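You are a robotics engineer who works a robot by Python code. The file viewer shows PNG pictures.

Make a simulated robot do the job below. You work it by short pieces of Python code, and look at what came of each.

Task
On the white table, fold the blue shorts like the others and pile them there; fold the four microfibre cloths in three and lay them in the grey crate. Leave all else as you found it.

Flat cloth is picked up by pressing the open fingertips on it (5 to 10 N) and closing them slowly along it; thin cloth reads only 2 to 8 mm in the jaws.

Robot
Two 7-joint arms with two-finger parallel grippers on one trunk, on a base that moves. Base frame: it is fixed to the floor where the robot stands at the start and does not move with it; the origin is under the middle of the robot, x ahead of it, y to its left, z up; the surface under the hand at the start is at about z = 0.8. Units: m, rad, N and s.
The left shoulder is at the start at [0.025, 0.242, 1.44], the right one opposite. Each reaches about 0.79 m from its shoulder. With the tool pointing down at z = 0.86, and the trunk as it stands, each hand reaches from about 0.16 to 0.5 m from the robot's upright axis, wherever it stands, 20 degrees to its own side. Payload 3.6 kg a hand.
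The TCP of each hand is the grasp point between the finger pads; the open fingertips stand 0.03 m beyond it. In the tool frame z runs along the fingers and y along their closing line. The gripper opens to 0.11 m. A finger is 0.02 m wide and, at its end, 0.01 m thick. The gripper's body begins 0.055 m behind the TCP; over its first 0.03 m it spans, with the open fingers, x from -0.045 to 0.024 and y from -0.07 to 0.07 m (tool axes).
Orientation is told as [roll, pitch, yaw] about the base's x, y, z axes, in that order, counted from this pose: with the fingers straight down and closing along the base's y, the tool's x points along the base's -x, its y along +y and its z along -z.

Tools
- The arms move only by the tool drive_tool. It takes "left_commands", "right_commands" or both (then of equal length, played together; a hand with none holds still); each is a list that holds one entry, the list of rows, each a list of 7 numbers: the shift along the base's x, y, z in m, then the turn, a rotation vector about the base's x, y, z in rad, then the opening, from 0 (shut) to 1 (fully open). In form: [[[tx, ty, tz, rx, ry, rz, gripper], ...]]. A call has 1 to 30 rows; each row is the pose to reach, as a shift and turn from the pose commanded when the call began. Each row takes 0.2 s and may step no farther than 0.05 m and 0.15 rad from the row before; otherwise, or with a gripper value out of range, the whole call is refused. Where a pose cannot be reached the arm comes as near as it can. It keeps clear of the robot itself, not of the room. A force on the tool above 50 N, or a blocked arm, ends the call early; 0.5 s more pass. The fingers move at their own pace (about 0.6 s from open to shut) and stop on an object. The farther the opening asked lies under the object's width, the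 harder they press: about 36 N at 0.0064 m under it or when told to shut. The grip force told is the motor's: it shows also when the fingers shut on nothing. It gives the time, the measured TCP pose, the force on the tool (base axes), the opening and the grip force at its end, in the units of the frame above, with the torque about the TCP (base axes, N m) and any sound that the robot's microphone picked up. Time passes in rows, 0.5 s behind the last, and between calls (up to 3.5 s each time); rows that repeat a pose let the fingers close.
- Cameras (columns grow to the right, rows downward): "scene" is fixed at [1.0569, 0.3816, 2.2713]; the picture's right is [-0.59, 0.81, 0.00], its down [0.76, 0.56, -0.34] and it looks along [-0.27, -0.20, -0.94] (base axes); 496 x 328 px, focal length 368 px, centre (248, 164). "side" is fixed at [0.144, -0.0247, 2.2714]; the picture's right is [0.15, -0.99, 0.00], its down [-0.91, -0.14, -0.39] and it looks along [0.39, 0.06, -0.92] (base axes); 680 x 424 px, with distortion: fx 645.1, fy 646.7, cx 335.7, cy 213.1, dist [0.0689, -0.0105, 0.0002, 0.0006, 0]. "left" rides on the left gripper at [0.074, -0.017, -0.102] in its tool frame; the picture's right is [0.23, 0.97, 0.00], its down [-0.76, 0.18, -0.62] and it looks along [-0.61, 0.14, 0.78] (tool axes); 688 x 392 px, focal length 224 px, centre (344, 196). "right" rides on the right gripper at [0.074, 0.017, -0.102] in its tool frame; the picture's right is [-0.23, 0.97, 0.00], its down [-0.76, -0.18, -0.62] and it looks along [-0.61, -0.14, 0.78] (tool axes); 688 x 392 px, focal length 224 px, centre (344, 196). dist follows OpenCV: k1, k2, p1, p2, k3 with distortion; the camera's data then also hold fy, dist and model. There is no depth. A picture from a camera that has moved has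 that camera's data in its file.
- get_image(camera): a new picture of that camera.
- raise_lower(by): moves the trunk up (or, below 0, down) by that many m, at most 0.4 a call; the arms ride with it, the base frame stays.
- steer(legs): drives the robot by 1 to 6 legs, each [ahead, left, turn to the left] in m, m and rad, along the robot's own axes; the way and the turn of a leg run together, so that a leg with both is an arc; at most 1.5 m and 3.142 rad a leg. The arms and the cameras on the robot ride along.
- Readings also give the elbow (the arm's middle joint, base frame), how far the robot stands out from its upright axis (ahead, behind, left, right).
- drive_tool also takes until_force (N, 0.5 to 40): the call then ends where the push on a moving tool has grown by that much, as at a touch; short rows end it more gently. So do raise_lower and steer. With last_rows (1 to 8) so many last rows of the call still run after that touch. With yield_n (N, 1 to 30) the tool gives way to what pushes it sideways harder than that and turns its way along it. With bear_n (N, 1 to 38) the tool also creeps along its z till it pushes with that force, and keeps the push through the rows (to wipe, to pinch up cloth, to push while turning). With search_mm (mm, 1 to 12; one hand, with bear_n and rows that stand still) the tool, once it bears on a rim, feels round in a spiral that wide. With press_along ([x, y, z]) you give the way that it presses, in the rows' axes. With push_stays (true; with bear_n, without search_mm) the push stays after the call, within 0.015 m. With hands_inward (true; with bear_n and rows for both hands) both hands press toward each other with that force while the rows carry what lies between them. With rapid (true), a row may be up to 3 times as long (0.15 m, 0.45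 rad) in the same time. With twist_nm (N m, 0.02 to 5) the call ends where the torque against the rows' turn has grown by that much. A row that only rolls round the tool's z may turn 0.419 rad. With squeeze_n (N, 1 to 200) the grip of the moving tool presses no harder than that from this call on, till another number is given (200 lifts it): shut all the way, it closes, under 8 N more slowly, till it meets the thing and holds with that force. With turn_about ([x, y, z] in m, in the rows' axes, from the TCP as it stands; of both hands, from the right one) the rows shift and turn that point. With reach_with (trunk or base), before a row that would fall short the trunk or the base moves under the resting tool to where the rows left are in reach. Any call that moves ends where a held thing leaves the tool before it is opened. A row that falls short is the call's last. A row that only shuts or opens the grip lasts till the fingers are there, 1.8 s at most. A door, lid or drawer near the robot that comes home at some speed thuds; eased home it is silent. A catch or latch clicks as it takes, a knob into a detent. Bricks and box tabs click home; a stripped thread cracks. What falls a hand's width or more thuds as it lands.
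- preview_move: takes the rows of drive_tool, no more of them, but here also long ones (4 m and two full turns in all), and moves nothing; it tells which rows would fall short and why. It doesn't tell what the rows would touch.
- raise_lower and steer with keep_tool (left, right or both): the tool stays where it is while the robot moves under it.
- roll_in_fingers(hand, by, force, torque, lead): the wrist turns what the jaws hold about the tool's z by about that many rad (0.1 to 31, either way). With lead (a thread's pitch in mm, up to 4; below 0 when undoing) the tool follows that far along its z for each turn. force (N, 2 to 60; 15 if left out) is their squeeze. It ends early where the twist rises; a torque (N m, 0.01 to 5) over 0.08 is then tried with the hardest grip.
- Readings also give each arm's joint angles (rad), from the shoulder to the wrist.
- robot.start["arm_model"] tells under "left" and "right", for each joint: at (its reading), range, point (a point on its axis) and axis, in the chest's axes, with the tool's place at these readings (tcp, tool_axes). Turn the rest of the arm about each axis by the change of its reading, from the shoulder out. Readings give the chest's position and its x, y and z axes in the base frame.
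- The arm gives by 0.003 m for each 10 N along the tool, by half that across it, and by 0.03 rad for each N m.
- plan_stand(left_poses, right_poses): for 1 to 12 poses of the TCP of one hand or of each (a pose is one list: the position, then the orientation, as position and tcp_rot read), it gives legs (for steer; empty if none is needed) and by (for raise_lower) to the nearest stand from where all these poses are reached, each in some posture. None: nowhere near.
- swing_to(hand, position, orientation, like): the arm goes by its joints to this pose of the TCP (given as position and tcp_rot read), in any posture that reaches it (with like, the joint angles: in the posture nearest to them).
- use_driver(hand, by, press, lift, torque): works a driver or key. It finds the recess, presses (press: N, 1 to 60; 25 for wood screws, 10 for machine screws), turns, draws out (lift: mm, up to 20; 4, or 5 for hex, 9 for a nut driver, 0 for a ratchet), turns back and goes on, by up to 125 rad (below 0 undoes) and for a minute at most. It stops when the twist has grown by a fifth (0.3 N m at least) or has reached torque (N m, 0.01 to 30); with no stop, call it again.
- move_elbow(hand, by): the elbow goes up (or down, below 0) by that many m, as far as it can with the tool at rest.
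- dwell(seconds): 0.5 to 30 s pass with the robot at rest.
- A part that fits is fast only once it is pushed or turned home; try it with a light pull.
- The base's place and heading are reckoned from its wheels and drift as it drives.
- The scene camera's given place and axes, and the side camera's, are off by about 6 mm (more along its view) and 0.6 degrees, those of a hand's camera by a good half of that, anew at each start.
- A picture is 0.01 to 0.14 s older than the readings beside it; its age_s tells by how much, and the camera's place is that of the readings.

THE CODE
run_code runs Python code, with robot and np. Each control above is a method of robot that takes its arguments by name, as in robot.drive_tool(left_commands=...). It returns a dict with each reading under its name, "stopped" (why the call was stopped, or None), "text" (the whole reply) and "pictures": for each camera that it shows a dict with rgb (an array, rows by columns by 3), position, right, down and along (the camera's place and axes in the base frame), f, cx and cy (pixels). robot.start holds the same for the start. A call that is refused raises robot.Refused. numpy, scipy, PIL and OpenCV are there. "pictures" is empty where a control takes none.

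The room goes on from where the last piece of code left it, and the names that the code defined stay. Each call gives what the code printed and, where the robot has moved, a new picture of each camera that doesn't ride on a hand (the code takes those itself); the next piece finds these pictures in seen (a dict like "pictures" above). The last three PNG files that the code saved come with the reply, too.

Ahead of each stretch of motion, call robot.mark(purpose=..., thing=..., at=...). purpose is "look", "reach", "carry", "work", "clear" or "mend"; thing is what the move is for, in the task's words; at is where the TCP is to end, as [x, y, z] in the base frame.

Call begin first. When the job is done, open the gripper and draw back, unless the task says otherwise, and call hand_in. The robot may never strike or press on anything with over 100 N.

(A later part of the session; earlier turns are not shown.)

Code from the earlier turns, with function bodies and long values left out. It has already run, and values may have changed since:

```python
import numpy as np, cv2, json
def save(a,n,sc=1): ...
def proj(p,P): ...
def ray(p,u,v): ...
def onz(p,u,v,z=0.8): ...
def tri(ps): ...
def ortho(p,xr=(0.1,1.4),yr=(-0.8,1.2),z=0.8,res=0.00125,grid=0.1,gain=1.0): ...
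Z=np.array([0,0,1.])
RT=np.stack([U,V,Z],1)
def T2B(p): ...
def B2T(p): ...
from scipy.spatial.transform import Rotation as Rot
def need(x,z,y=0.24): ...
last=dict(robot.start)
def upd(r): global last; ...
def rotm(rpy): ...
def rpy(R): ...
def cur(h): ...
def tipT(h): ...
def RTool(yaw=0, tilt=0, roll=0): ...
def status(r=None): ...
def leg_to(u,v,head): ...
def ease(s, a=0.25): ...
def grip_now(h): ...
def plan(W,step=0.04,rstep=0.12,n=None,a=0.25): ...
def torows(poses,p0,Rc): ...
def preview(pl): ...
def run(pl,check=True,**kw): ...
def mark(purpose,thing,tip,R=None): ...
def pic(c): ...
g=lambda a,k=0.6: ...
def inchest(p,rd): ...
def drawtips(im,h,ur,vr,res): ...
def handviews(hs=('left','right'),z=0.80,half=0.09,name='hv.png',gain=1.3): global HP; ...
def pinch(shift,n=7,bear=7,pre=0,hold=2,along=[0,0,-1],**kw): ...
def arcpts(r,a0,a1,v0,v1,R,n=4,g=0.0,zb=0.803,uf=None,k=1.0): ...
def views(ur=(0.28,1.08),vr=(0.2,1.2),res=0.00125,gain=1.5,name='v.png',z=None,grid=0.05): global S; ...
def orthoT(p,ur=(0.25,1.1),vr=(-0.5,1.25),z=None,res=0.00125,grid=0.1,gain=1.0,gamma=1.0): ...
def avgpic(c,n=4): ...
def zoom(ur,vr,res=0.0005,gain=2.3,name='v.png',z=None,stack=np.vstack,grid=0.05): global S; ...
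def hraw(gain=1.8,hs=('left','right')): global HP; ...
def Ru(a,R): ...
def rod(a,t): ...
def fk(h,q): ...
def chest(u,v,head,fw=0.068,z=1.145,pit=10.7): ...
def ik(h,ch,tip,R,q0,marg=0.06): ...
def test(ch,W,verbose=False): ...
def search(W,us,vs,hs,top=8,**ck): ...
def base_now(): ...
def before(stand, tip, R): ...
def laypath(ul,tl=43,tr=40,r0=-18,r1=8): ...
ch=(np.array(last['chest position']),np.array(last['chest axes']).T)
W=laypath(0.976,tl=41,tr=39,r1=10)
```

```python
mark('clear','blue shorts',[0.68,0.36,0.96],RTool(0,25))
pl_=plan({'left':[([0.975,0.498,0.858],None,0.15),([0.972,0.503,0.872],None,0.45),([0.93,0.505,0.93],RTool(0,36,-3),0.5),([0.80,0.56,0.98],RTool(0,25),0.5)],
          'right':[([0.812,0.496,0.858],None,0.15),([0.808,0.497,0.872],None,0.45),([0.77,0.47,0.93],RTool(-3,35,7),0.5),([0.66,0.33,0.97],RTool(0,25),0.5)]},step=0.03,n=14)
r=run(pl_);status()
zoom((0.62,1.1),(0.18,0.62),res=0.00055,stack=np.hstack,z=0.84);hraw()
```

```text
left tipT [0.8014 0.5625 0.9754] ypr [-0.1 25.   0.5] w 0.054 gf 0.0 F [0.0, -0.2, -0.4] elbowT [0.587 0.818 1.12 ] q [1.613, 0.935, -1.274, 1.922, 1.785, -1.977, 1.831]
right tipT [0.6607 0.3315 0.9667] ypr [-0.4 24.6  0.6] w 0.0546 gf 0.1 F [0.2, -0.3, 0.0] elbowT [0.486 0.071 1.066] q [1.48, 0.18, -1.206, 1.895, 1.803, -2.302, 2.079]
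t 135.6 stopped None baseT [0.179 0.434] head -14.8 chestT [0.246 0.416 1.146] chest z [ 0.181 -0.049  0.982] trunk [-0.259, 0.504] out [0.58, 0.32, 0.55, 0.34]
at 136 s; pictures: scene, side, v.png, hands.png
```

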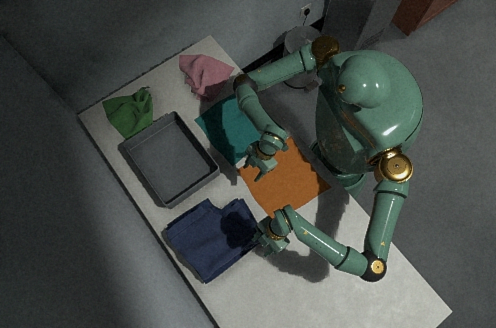

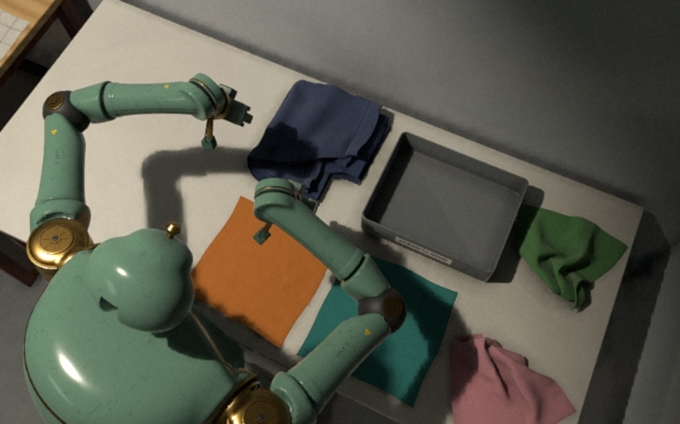

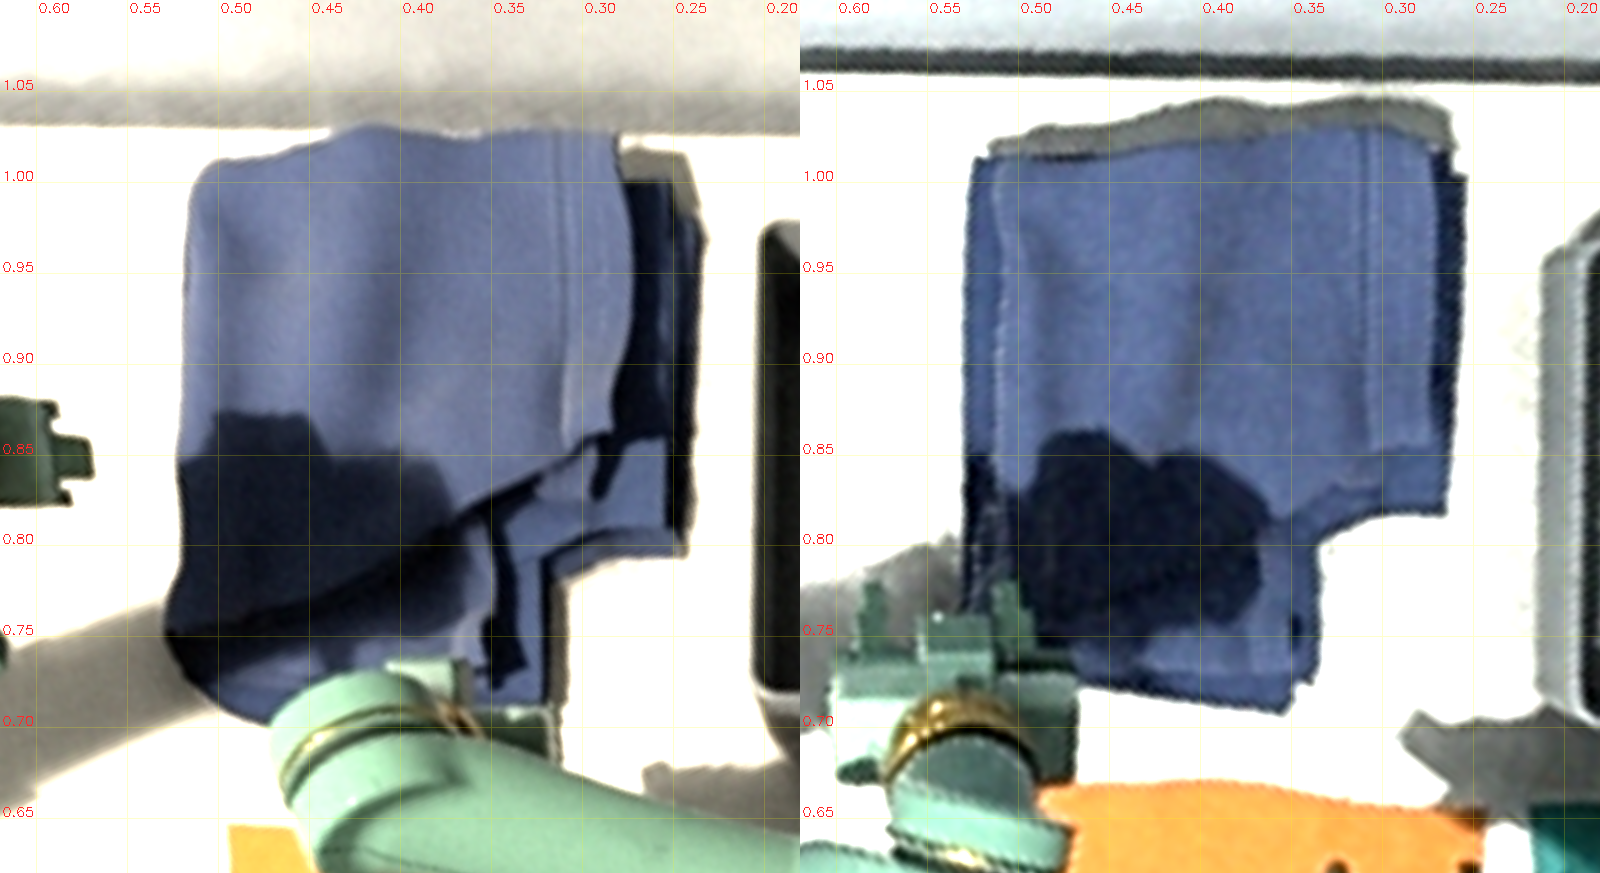

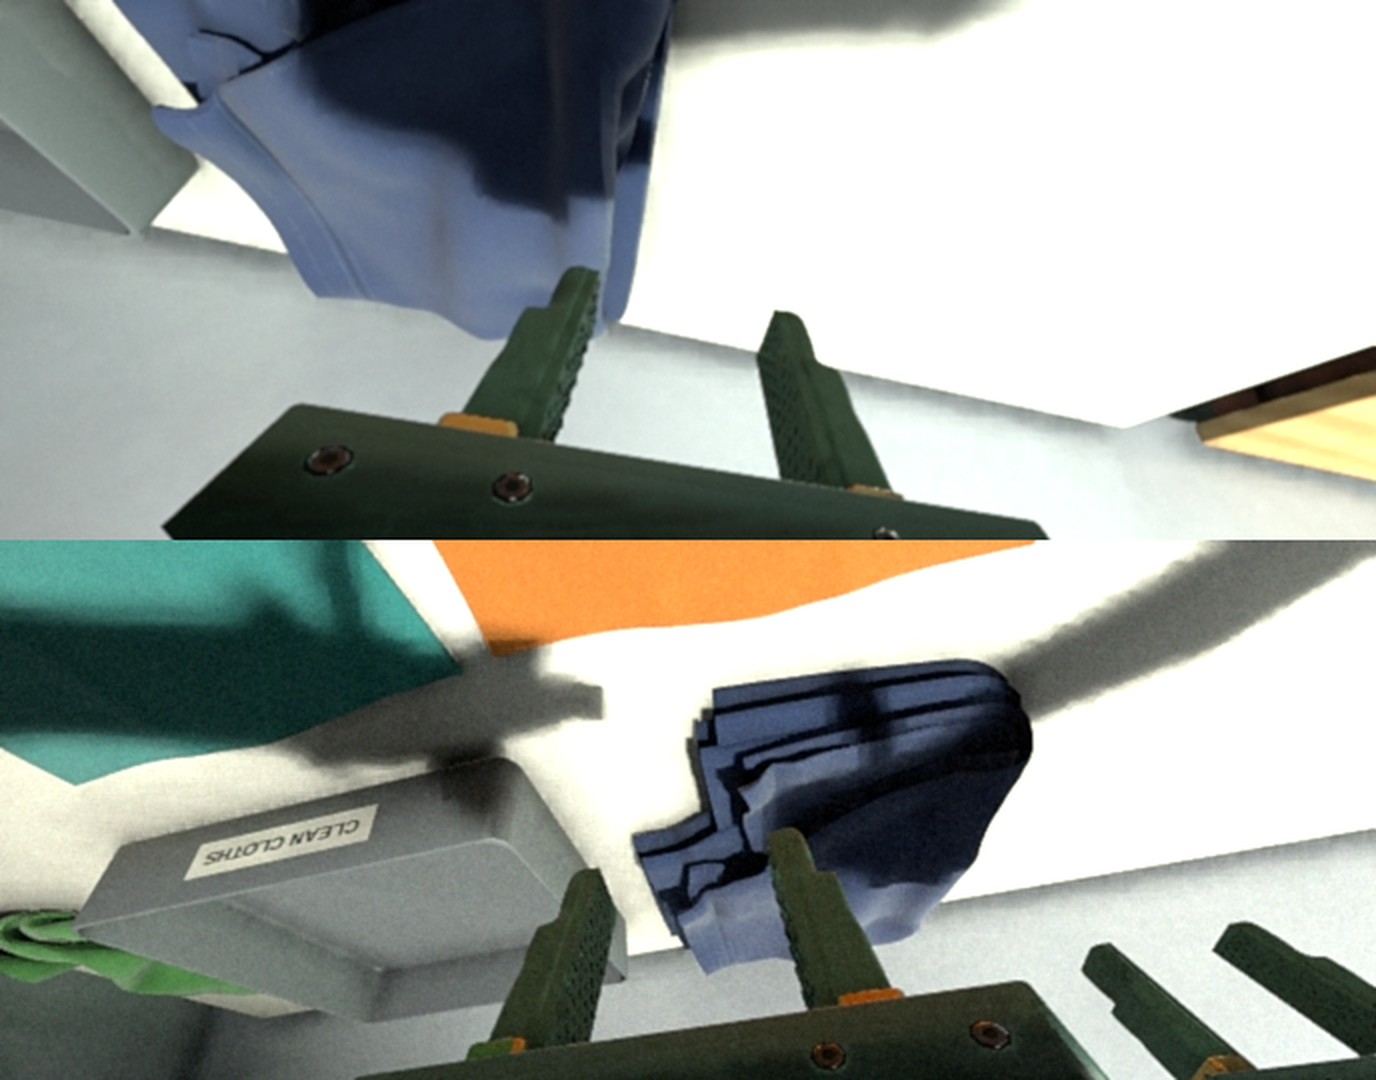

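```python
a=avgpic('right',6);b=avgpic('left',6);c=avgpic('side',6)
f=lambda im,s:cv2.resize(np.clip(255*(im/255*2.2)**0.75,0,255).astype(np.uint8),None,fx=s,fy=s,interpolation=cv2.INTER_CUBIC)
save(f(a['rgb'][40:240,300:540],6),'a.png');save(f(b['rgb'][0:190,50:360],5),'b.png');save(f(c['rgb'][65:215,235:405],7),'c.png')
```

```text
at 136 s; pictures: a.png, b.png, c.png
```

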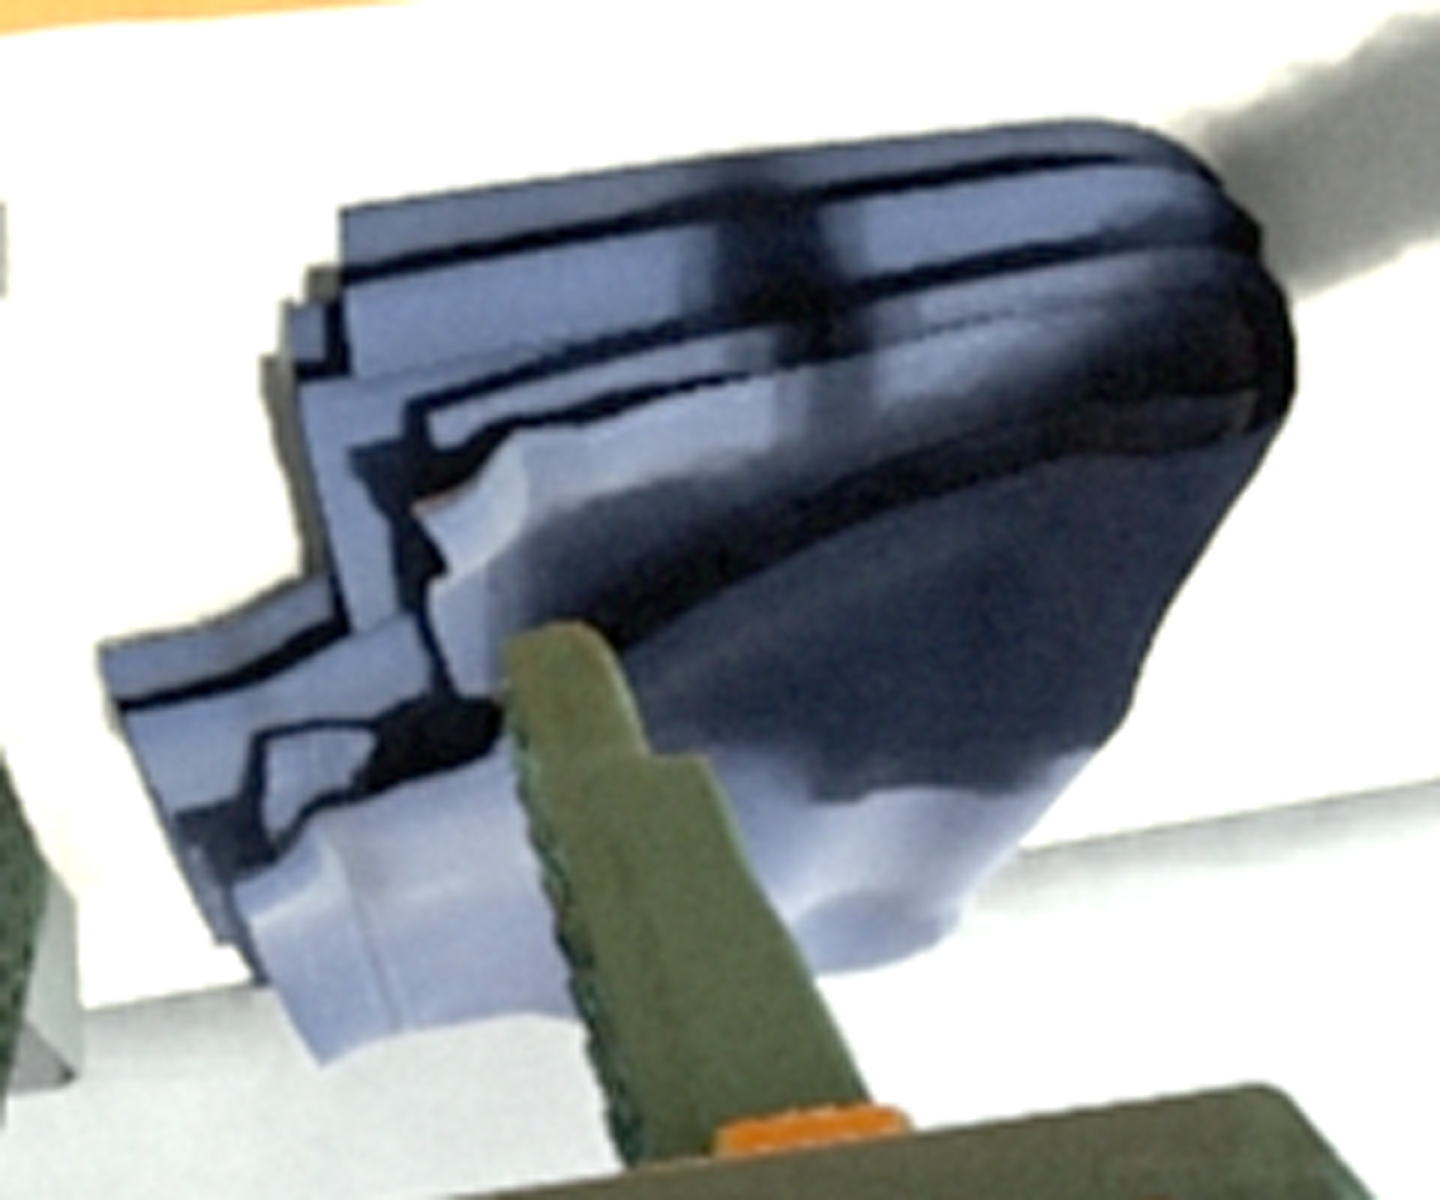

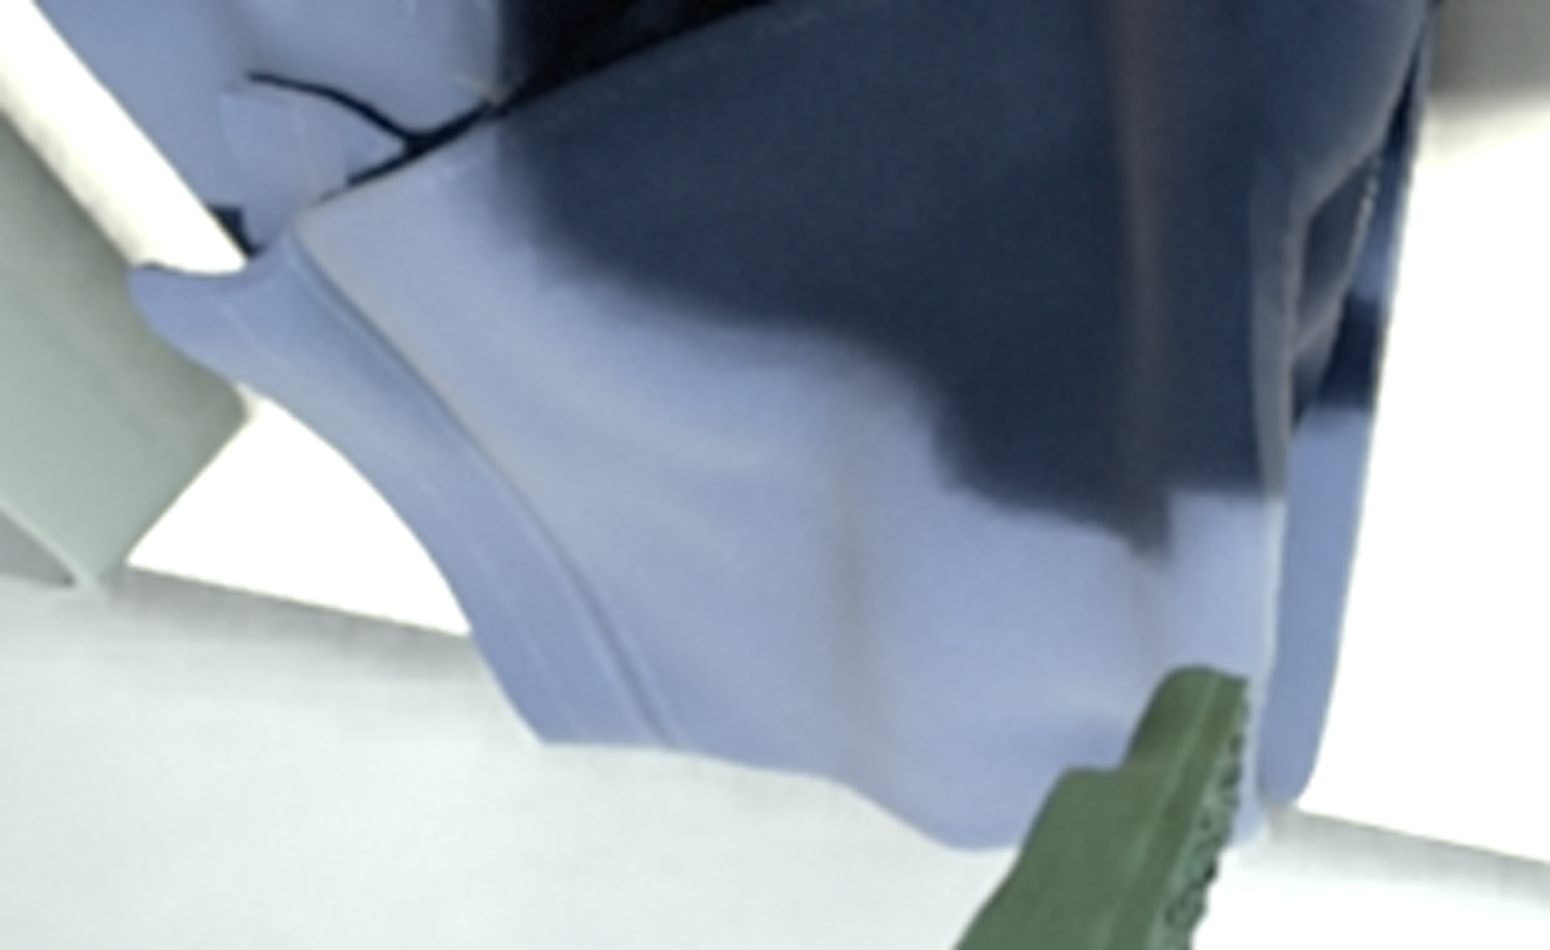

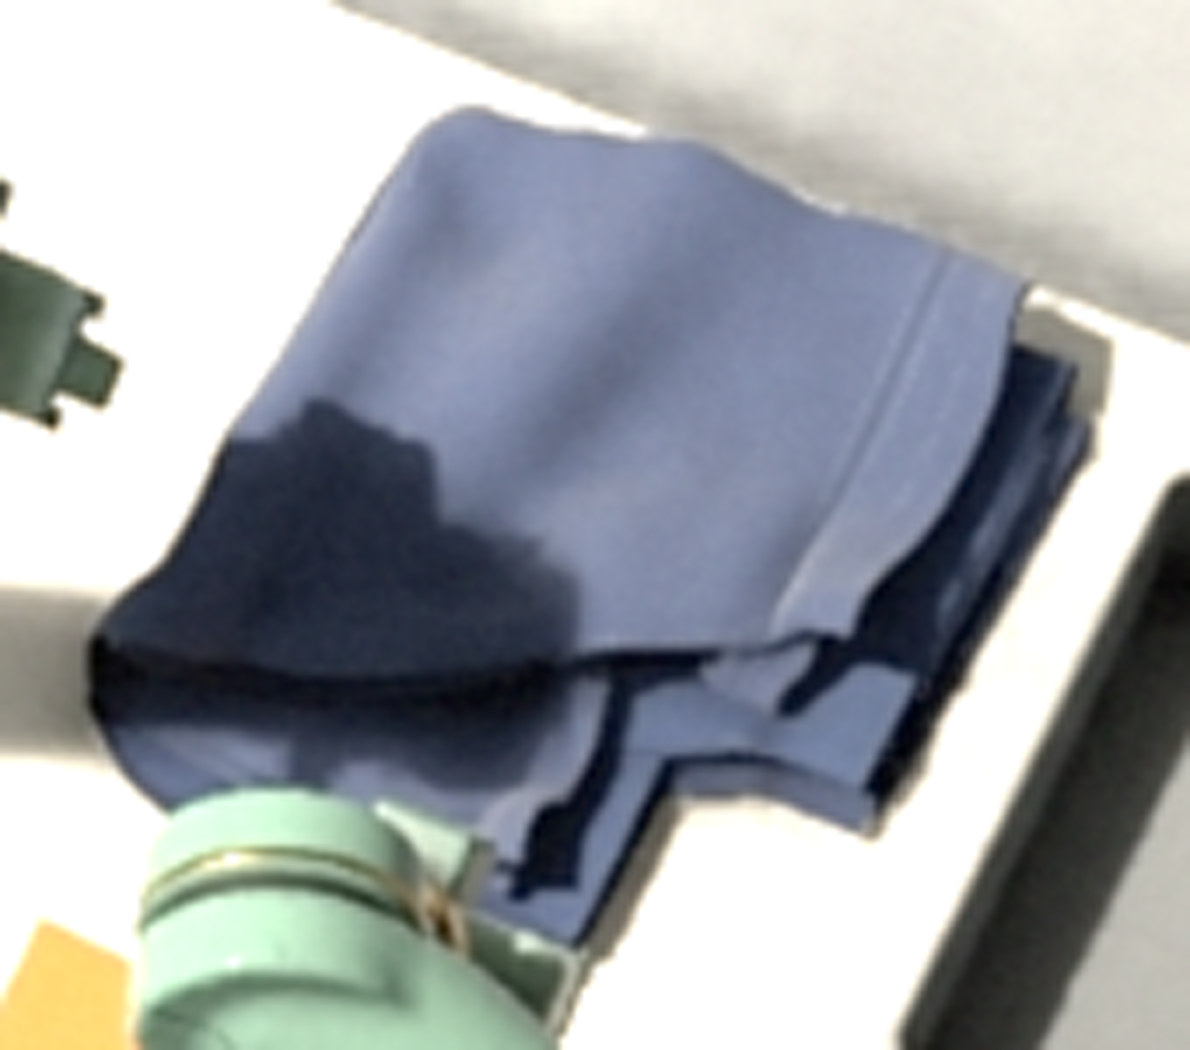

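```python
CL=RTool(-90,0);CR=RTool(90,0)
W={'left':[([0.66,0.50,0.85],CL),([0.66,0.50,0.80],CL),([0.55,0.50,0.82],RTool(-90,0,30)),([0.41,0.515,0.80],CL),([0.52,0.51,0.82],RTool(-90,0,-30))],
   'right':[([0.645,0.27,0.85],CR),([0.645,0.27,0.80],CR),([0.54,0.27,0.82],RTool(90,0,-30)),([0.40,0.29,0.80],CR),([0.51,0.28,0.82],RTool(90,0,30))]}
print(B2T(RTool(-90,0,30)[:,2]),B2T(RTool(90,0,-30)[:,2]))
print(test(chest(0.07,0.39,0),W,True))
mark('reach','orange cloth',[0.645,0.27,0.80],CR)
r=upd(robot.steer(legs=[leg_to(0.07,0.39,0)]));status()
r=run(plan({'left':[([0.652,0.497,0.86],CL,0.38)],'right':[([0.642,0.27,0.86],CR,0.38)]},rstep=0.14));status()
handviews(half=0.09,gain=1.3)
```

```text
[ 5.00000000e-01  1.19869424e-16 -8.66025404e-01] [ 5.00000000e-01 -1.21751203e-16 -8.66025404e-01]
left [0.66 0.5  0.85] err 0.000 [ 1.44  0.3  -1.25  1.22  1.89 -2.04 -0.03] [0.45 0.7  1.05]
left [0.66 0.5  0.8 ] err 0.000 [ 1.35  0.28 -1.25  1.16  1.76 -1.94 -0.13] [0.44 0.69 1.03]
left [0.55 0.5  0.82] err 0.000 [ 1.19  0.6  -1.42  2.15  1.2  -1.96  0.52] [0.39 0.78 1.  ]
left [0.41  0.515 0.8  ] err 0.000 [ 1.18  0.67 -1.44  2.28  1.78 -2.07  0.69] [0.38 0.8  1.  ]
left [0.52 0.51 0.82] err 0.000 [ 1.41  0.4  -1.44  1.35  2.5  -2.26  0.22] [0.44 0.73 1.04]
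right [0.645 0.27  0.85 ] err 0.000 [ 1.21  0.26 -0.88  1.33  1.82 -2.42  0.13] [0.43 0.09 1.  ]
right [0.645 0.27  0.8  ] err 0.000 [ 1.1   0.22 -0.83  1.27  1.61 -2.3  -0.03] [0.41 0.1  0.97]
right [0.54 0.27 0.82] err 0.000 [ 0.75  0.5  -0.96  2.2   1.12 -2.24  0.31] [0.32 0.02 0.91]
right [0.4  0.29 0.8 ] err 0.000 [ 0.82  0.48 -1.09  2.27  2.   -2.67  0.97] [0.34 0.03 0.92]
right [0.51 0.28 0.82] err 0.000 [ 1.18  0.33 -1.09  1.39  2.58 -2.71  0.6 ] [0.42 0.07 0.99]
0.00021318510637274266
left tipT [0.6385 0.67   0.9759] ypr [14.4 25.   0.5] w 0.054 gf 0.1 F [-0.1, -0.1, -0.3] elbowT [0.367 0.863 1.12 ] q [1.613, 0.935, -1.274, 1.922, 1.785, -1.977, 1.831]
right tipT [0.5598 0.4106 0.967 ] ypr [14.1 24.6  0.6] w 0.0546 gf 0.0 F [-0.1, -0.1, 0.2] elbowT [0.457 0.115 1.066] q [1.48, 0.18, -1.206, 1.895, 1.803, -2.302, 2.079]
t 137.2 stopped None baseT [0.069 0.389] head -0.4 chestT [0.137 0.389 1.146] chest z [ 0.187 -0.002  0.982] trunk [-0.259, 0.504] out [0.58, 0.32, 0.55, 0.34]
left tipT [0.6528 0.4971 0.8591] ypr [-90.3  -0.1  -0.2] w 0.042 gf 0.0 F [-0.1, -0.5, 0.0] elbowT [0.452 0.703 1.057] q [1.447, 0.332, -1.253, 1.283, 1.932, -2.08, 0.023]
right tipT [0.6427 0.2696 0.8596] ypr [89.7 -0.1  0.1] w 0.0426 gf 0.1 F [0.1, -0.3, 0.1] elbowT [0.43  0.089 1.004] q [1.236, 0.251, -0.894, 1.337, 1.859, -2.443, 0.162]
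t 141.0 stopped None baseT [0.069 0.389] head -0.4 chestT [0.138 0.389 1.146] chest z [ 0.187 -0.002  0.982] trunk [-0.259, 0.504] out [0.64, 0.32, 0.4, 0.37]
at 141 s; pictures: scene, side, hv.png
```

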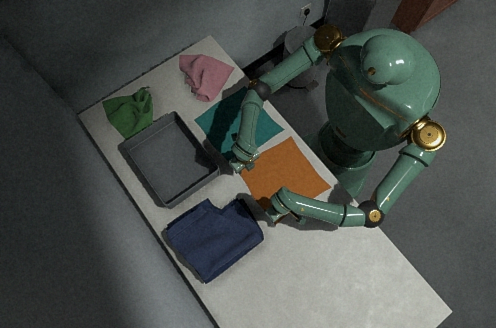

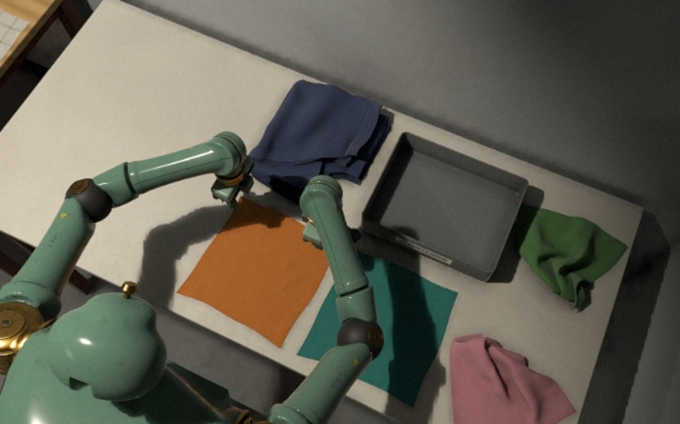

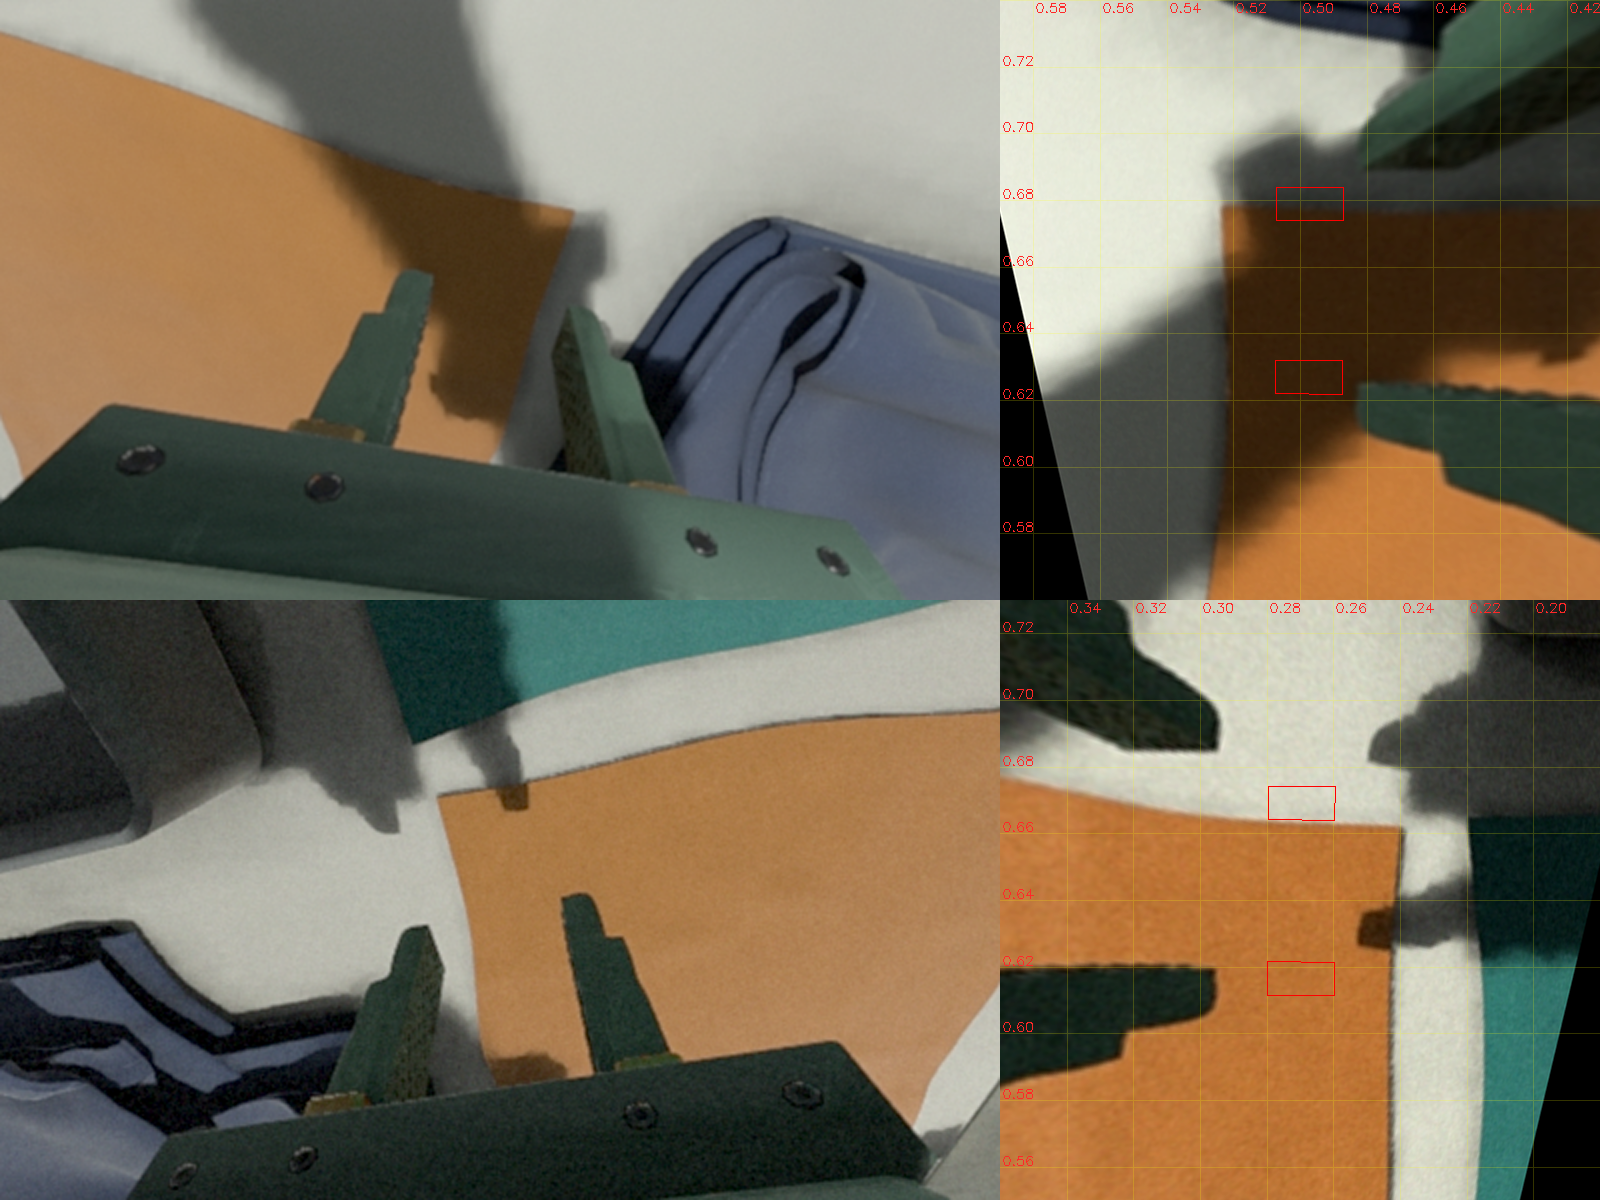

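```python
def Rax(axis,a,R): return RT@Rot.from_rotvec(np.radians(a)*np.asarray(axis,float)).as_matrix()@RT.T@R
def fold_grip(E,d,Rs,op=0.038,inset=0.007,bear=7,zs=0.808):
    d=np.array([d[0],d[1],0.]);d/=np.linalg.norm(d)
    W={h:[(np.array([E[h][0],E[h][1],zs])+d*(inset+op/2),Rs[h],op/0.11)] for h in E}
    r=run(plan(W))
    if not r: return
    r=pinch({h:d*(op/2-0.002) for h in E},n=6,bear=bear,pre=5,hold=4)
    print({h:(last[h+'_width'],last[h+'_grasp_force'],round(tipT(h)[2],4)) for h in E},[l for l in r['text'].split('\n') if 'reach' in l]);return r
def fold_path(E,d,Rs,D,s0=0.043,roll=30,hend=0.014,z0=0.799,short=0.008):
    d=np.array([d[0],d[1],0.]);d/=np.linalg.norm(d);ax=np.cross(Z,d)
    s1=D-s0-short;hh=(s1-s0+hend)/2+0.002
    return {h:[(np.array([E[h][0],E[h][1],z0+z])+d*s,Rax(ax,a,Rs[h]),0) for s,z,a in[(s0+0.008,0.02,roll*0.15),(s0+hh*0.95,hh,roll*0.55),(s1,hend,roll)]] for h in E}
E={'left':(0.677,0.499),'right':(0.663,0.266)};d=(-0.998,0.065);Rs={'left':RTool(-93.5),'right':RTool(86.5)}
r=fold_grip(E,d,Rs)
mark('work','orange cloth',[0.545,0.274,0.813],CR)
W=fold_path(E,d,Rs,0.17);print(B2T(W['left'][-1][1][:,2]))
hraw(1.3)
```

```text
{'left': (0.0081, 15.4, np.float64(0.7977)), 'right': (0.0051, 4.7, np.float64(0.7985))} []
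[ 0.49894287 -0.03249628 -0.8660254 ]
at 145 s; pictures: scene, side, hands.png
```

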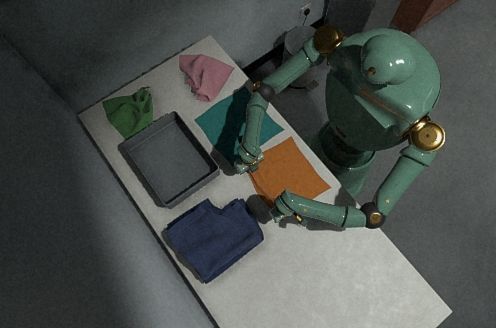

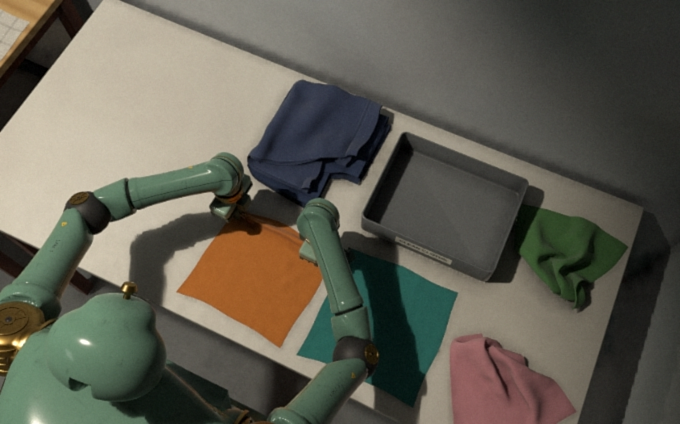

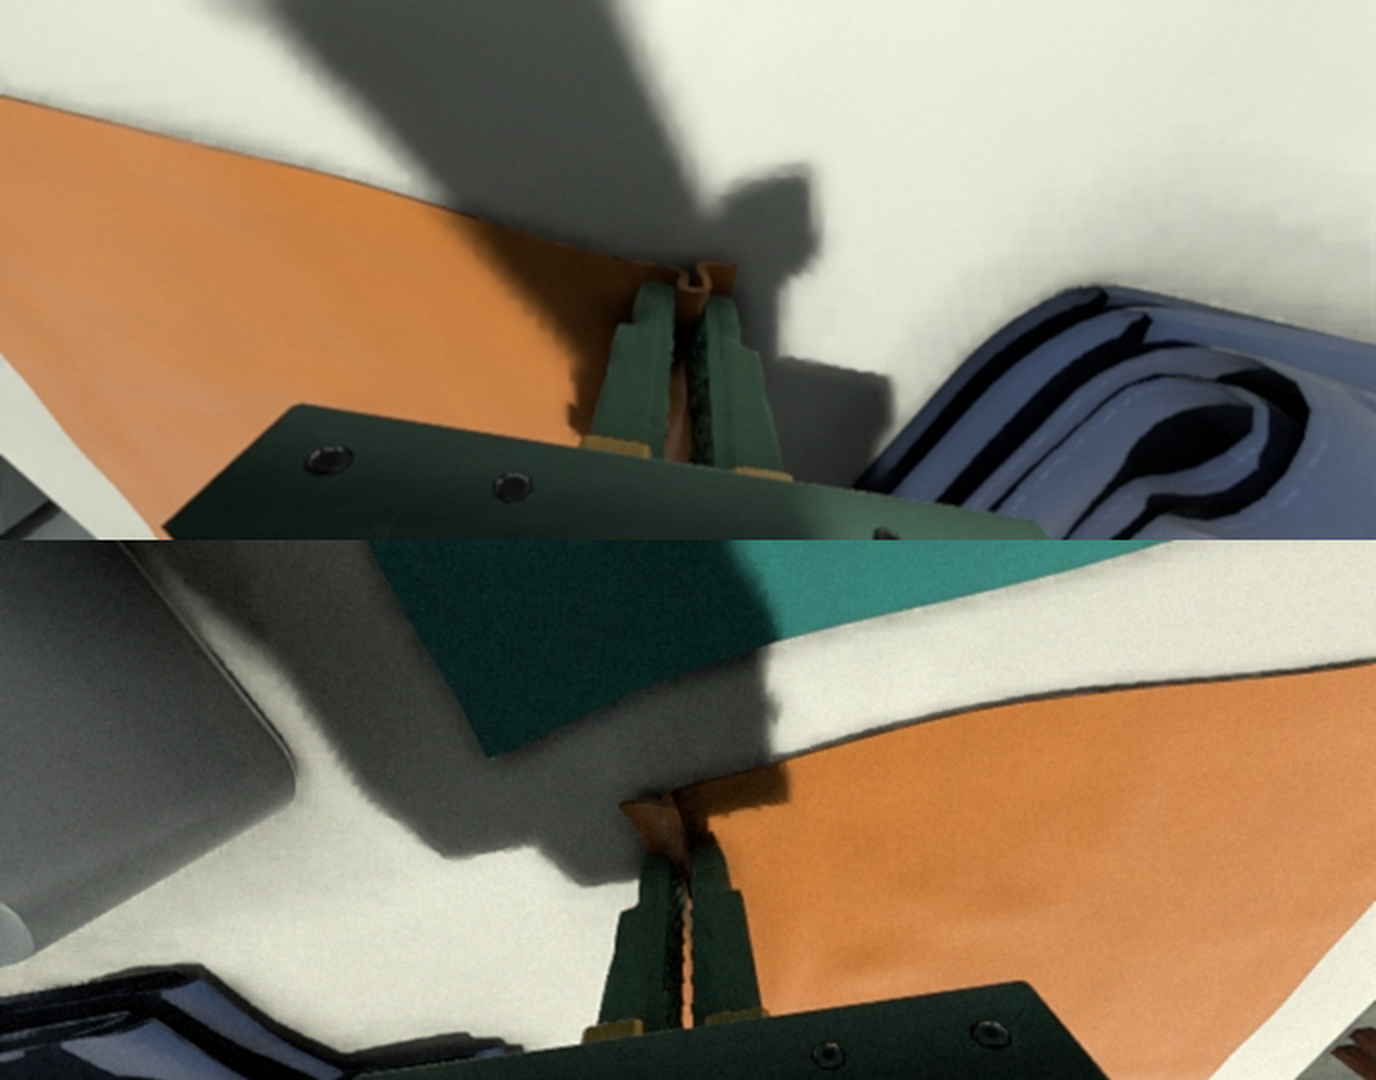

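```python
r=run(plan(W,step=0.016,rstep=0.09));status()
zoom((0.33,0.72),(0.18,0.6),res=0.0005,stack=np.hstack,gain=1.2);handviews(half=0.09,gain=1.4)
```

```text
left tipT [0.5577 0.5062 0.8104] ypr [-93.8   0.4  29.8] w 0.0063 gf 8.6 F [-0.9, -2.3, -0.1] elbowT [0.377 0.796 0.989] q [1.124, 0.653, -1.361, 2.133, 1.133, -1.861, 0.351]
right tipT [0.5431 0.2734 0.8102] ypr [ 86.4  -0.1 -29.9] w 0.0045 gf 3.7 F [1.5, 1.7, 0.2] elbowT [0.332 0.023 0.915] q [0.806, 0.482, -1.042, 2.142, 1.11, -2.227, 0.407]
t 147.5 stopped None baseT [0.069 0.389] head -0.4 chestT [0.138 0.389 1.145] chest z [ 0.188 -0.002  0.982] trunk [-0.259, 0.504] out [0.5, 0.32, 0.48, 0.43]
at 147 s; pictures: scene, side, v.png, hv.png
```

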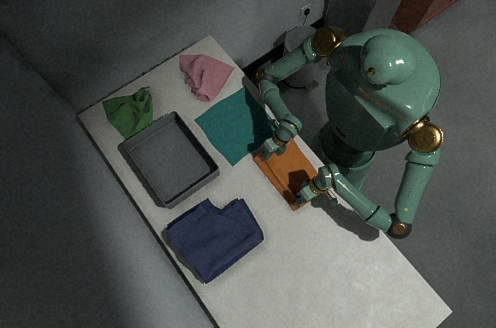

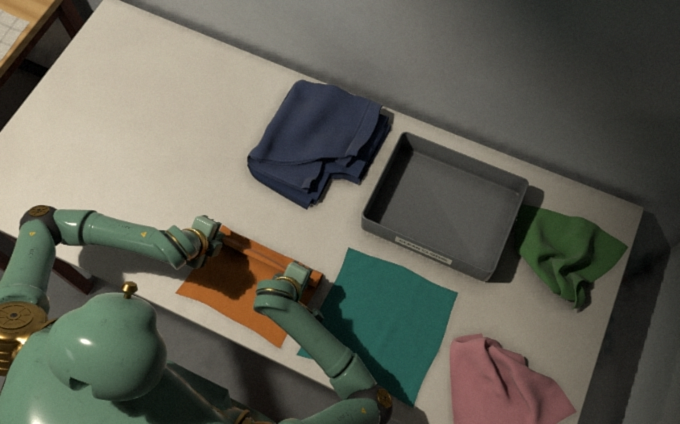

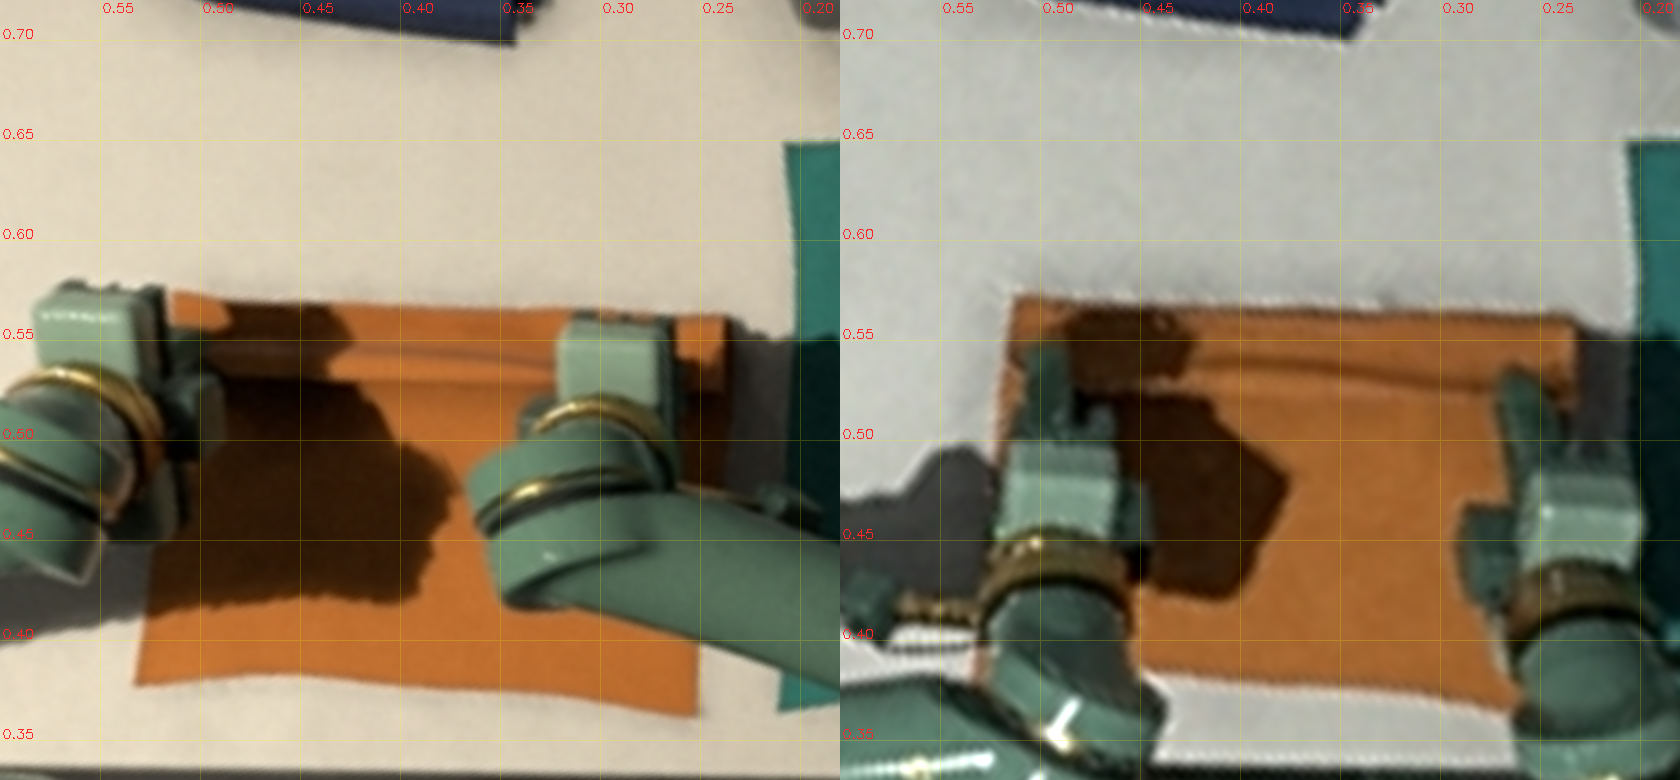

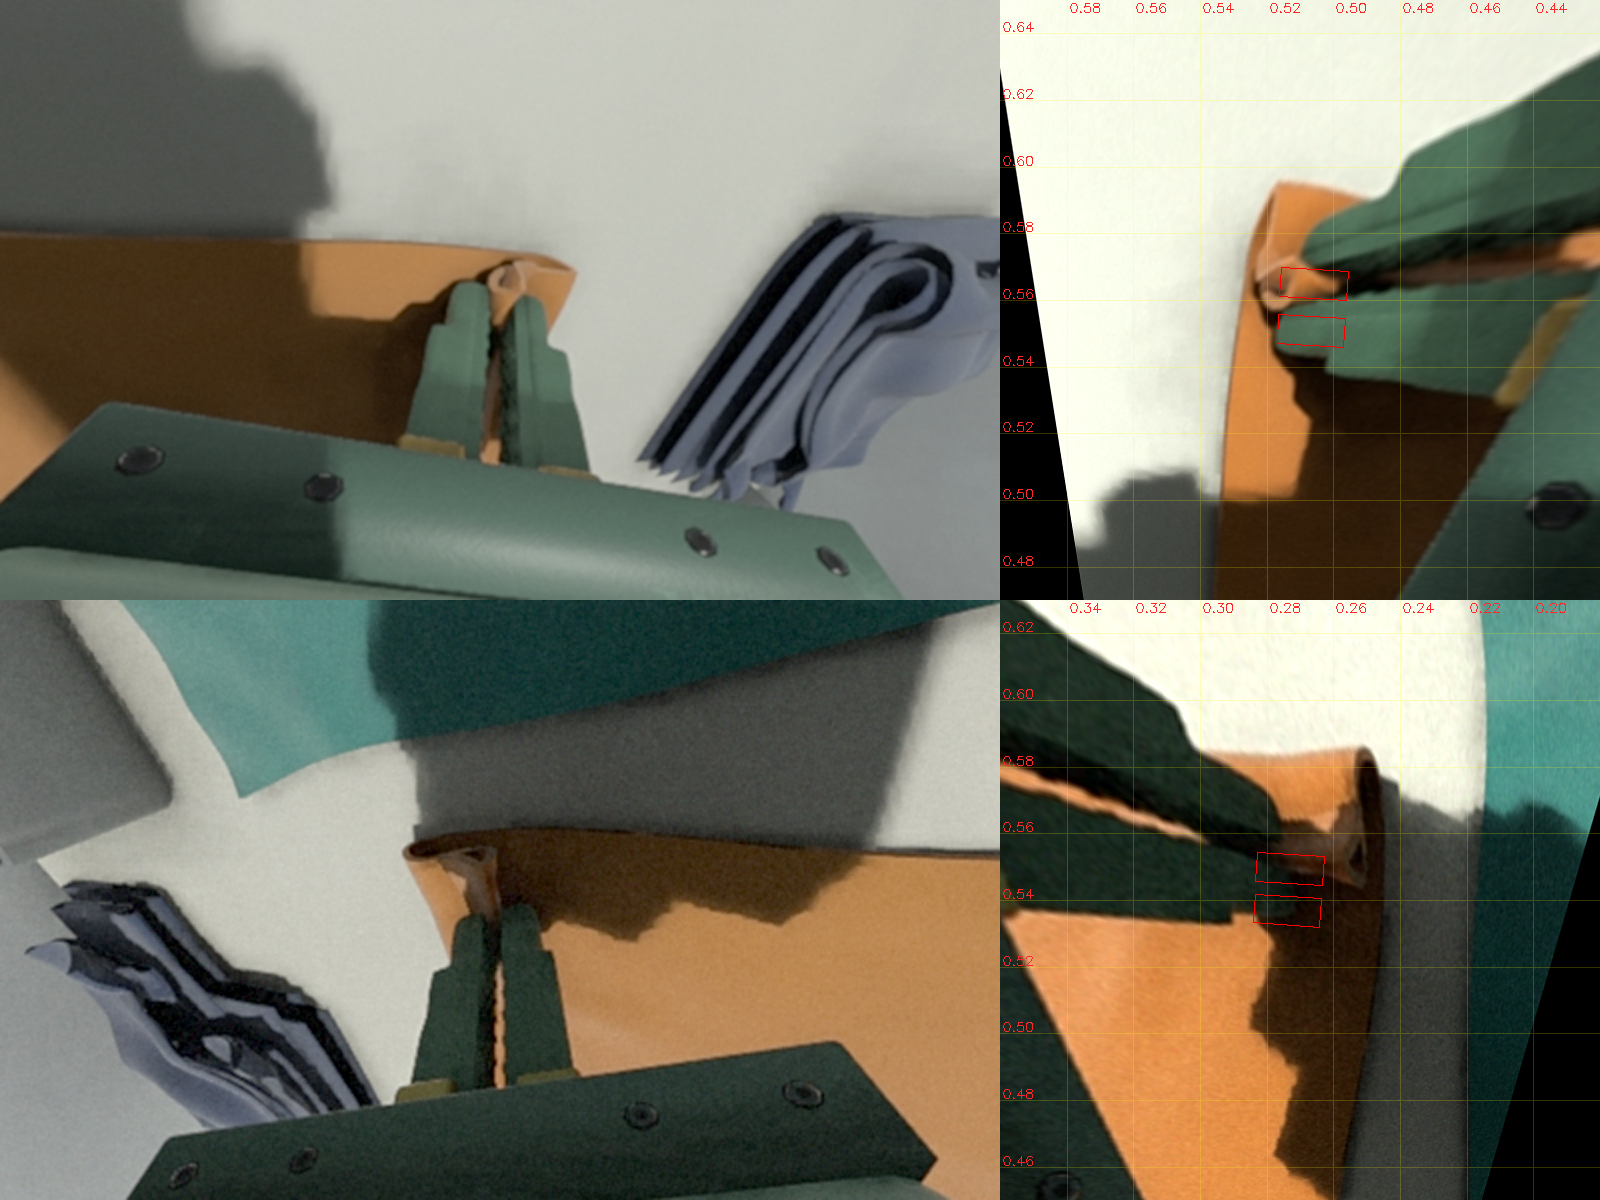

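```python
dd=np.array([d[0],d[1],0]);ax=np.cross(Z,dd)
t0={h:tipT(h) for h in E}
r=run(plan({h:[(t0[h]+dd*0.008+Z*0.002,Rax(ax,24,Rs[h]),0.15),(t0[h]+dd*0.02+Z*0.003,Rax(ax,8,Rs[h]),0.45)] for h in E},n=5));status()
zoom((0.33,0.72),(0.18,0.6),res=0.0005,stack=np.hstack,gain=1.2);handviews(half=0.09,gain=1.4)
```

```text
left tipT [0.5389 0.5094 0.8119] ypr [-93.2  -0.1   8.3] w 0.0495 gf 0.1 F [-0.2, 0.3, 0.3] elbowT [0.403 0.781 1.015] q [1.251, 0.599, -1.335, 1.955, 1.676, -1.979, 0.311]
right tipT [0.524  0.2745 0.8132] ypr [86.4 -0.  -7.9] w 0.0498 gf 0.0 F [0.1, -0.4, 0.1] elbowT [0.366 0.033 0.939] q [0.941, 0.442, -0.976, 1.977, 1.738, -2.456, 0.565]
t 149.7 stopped None baseT [0.069 0.389] head -0.4 chestT [0.138 0.389 1.145] chest z [ 0.188 -0.002  0.982] trunk [-0.259, 0.504] out [0.51, 0.32, 0.46, 0.42]
at 150 s; pictures: scene, side, v.png, hv.png
```

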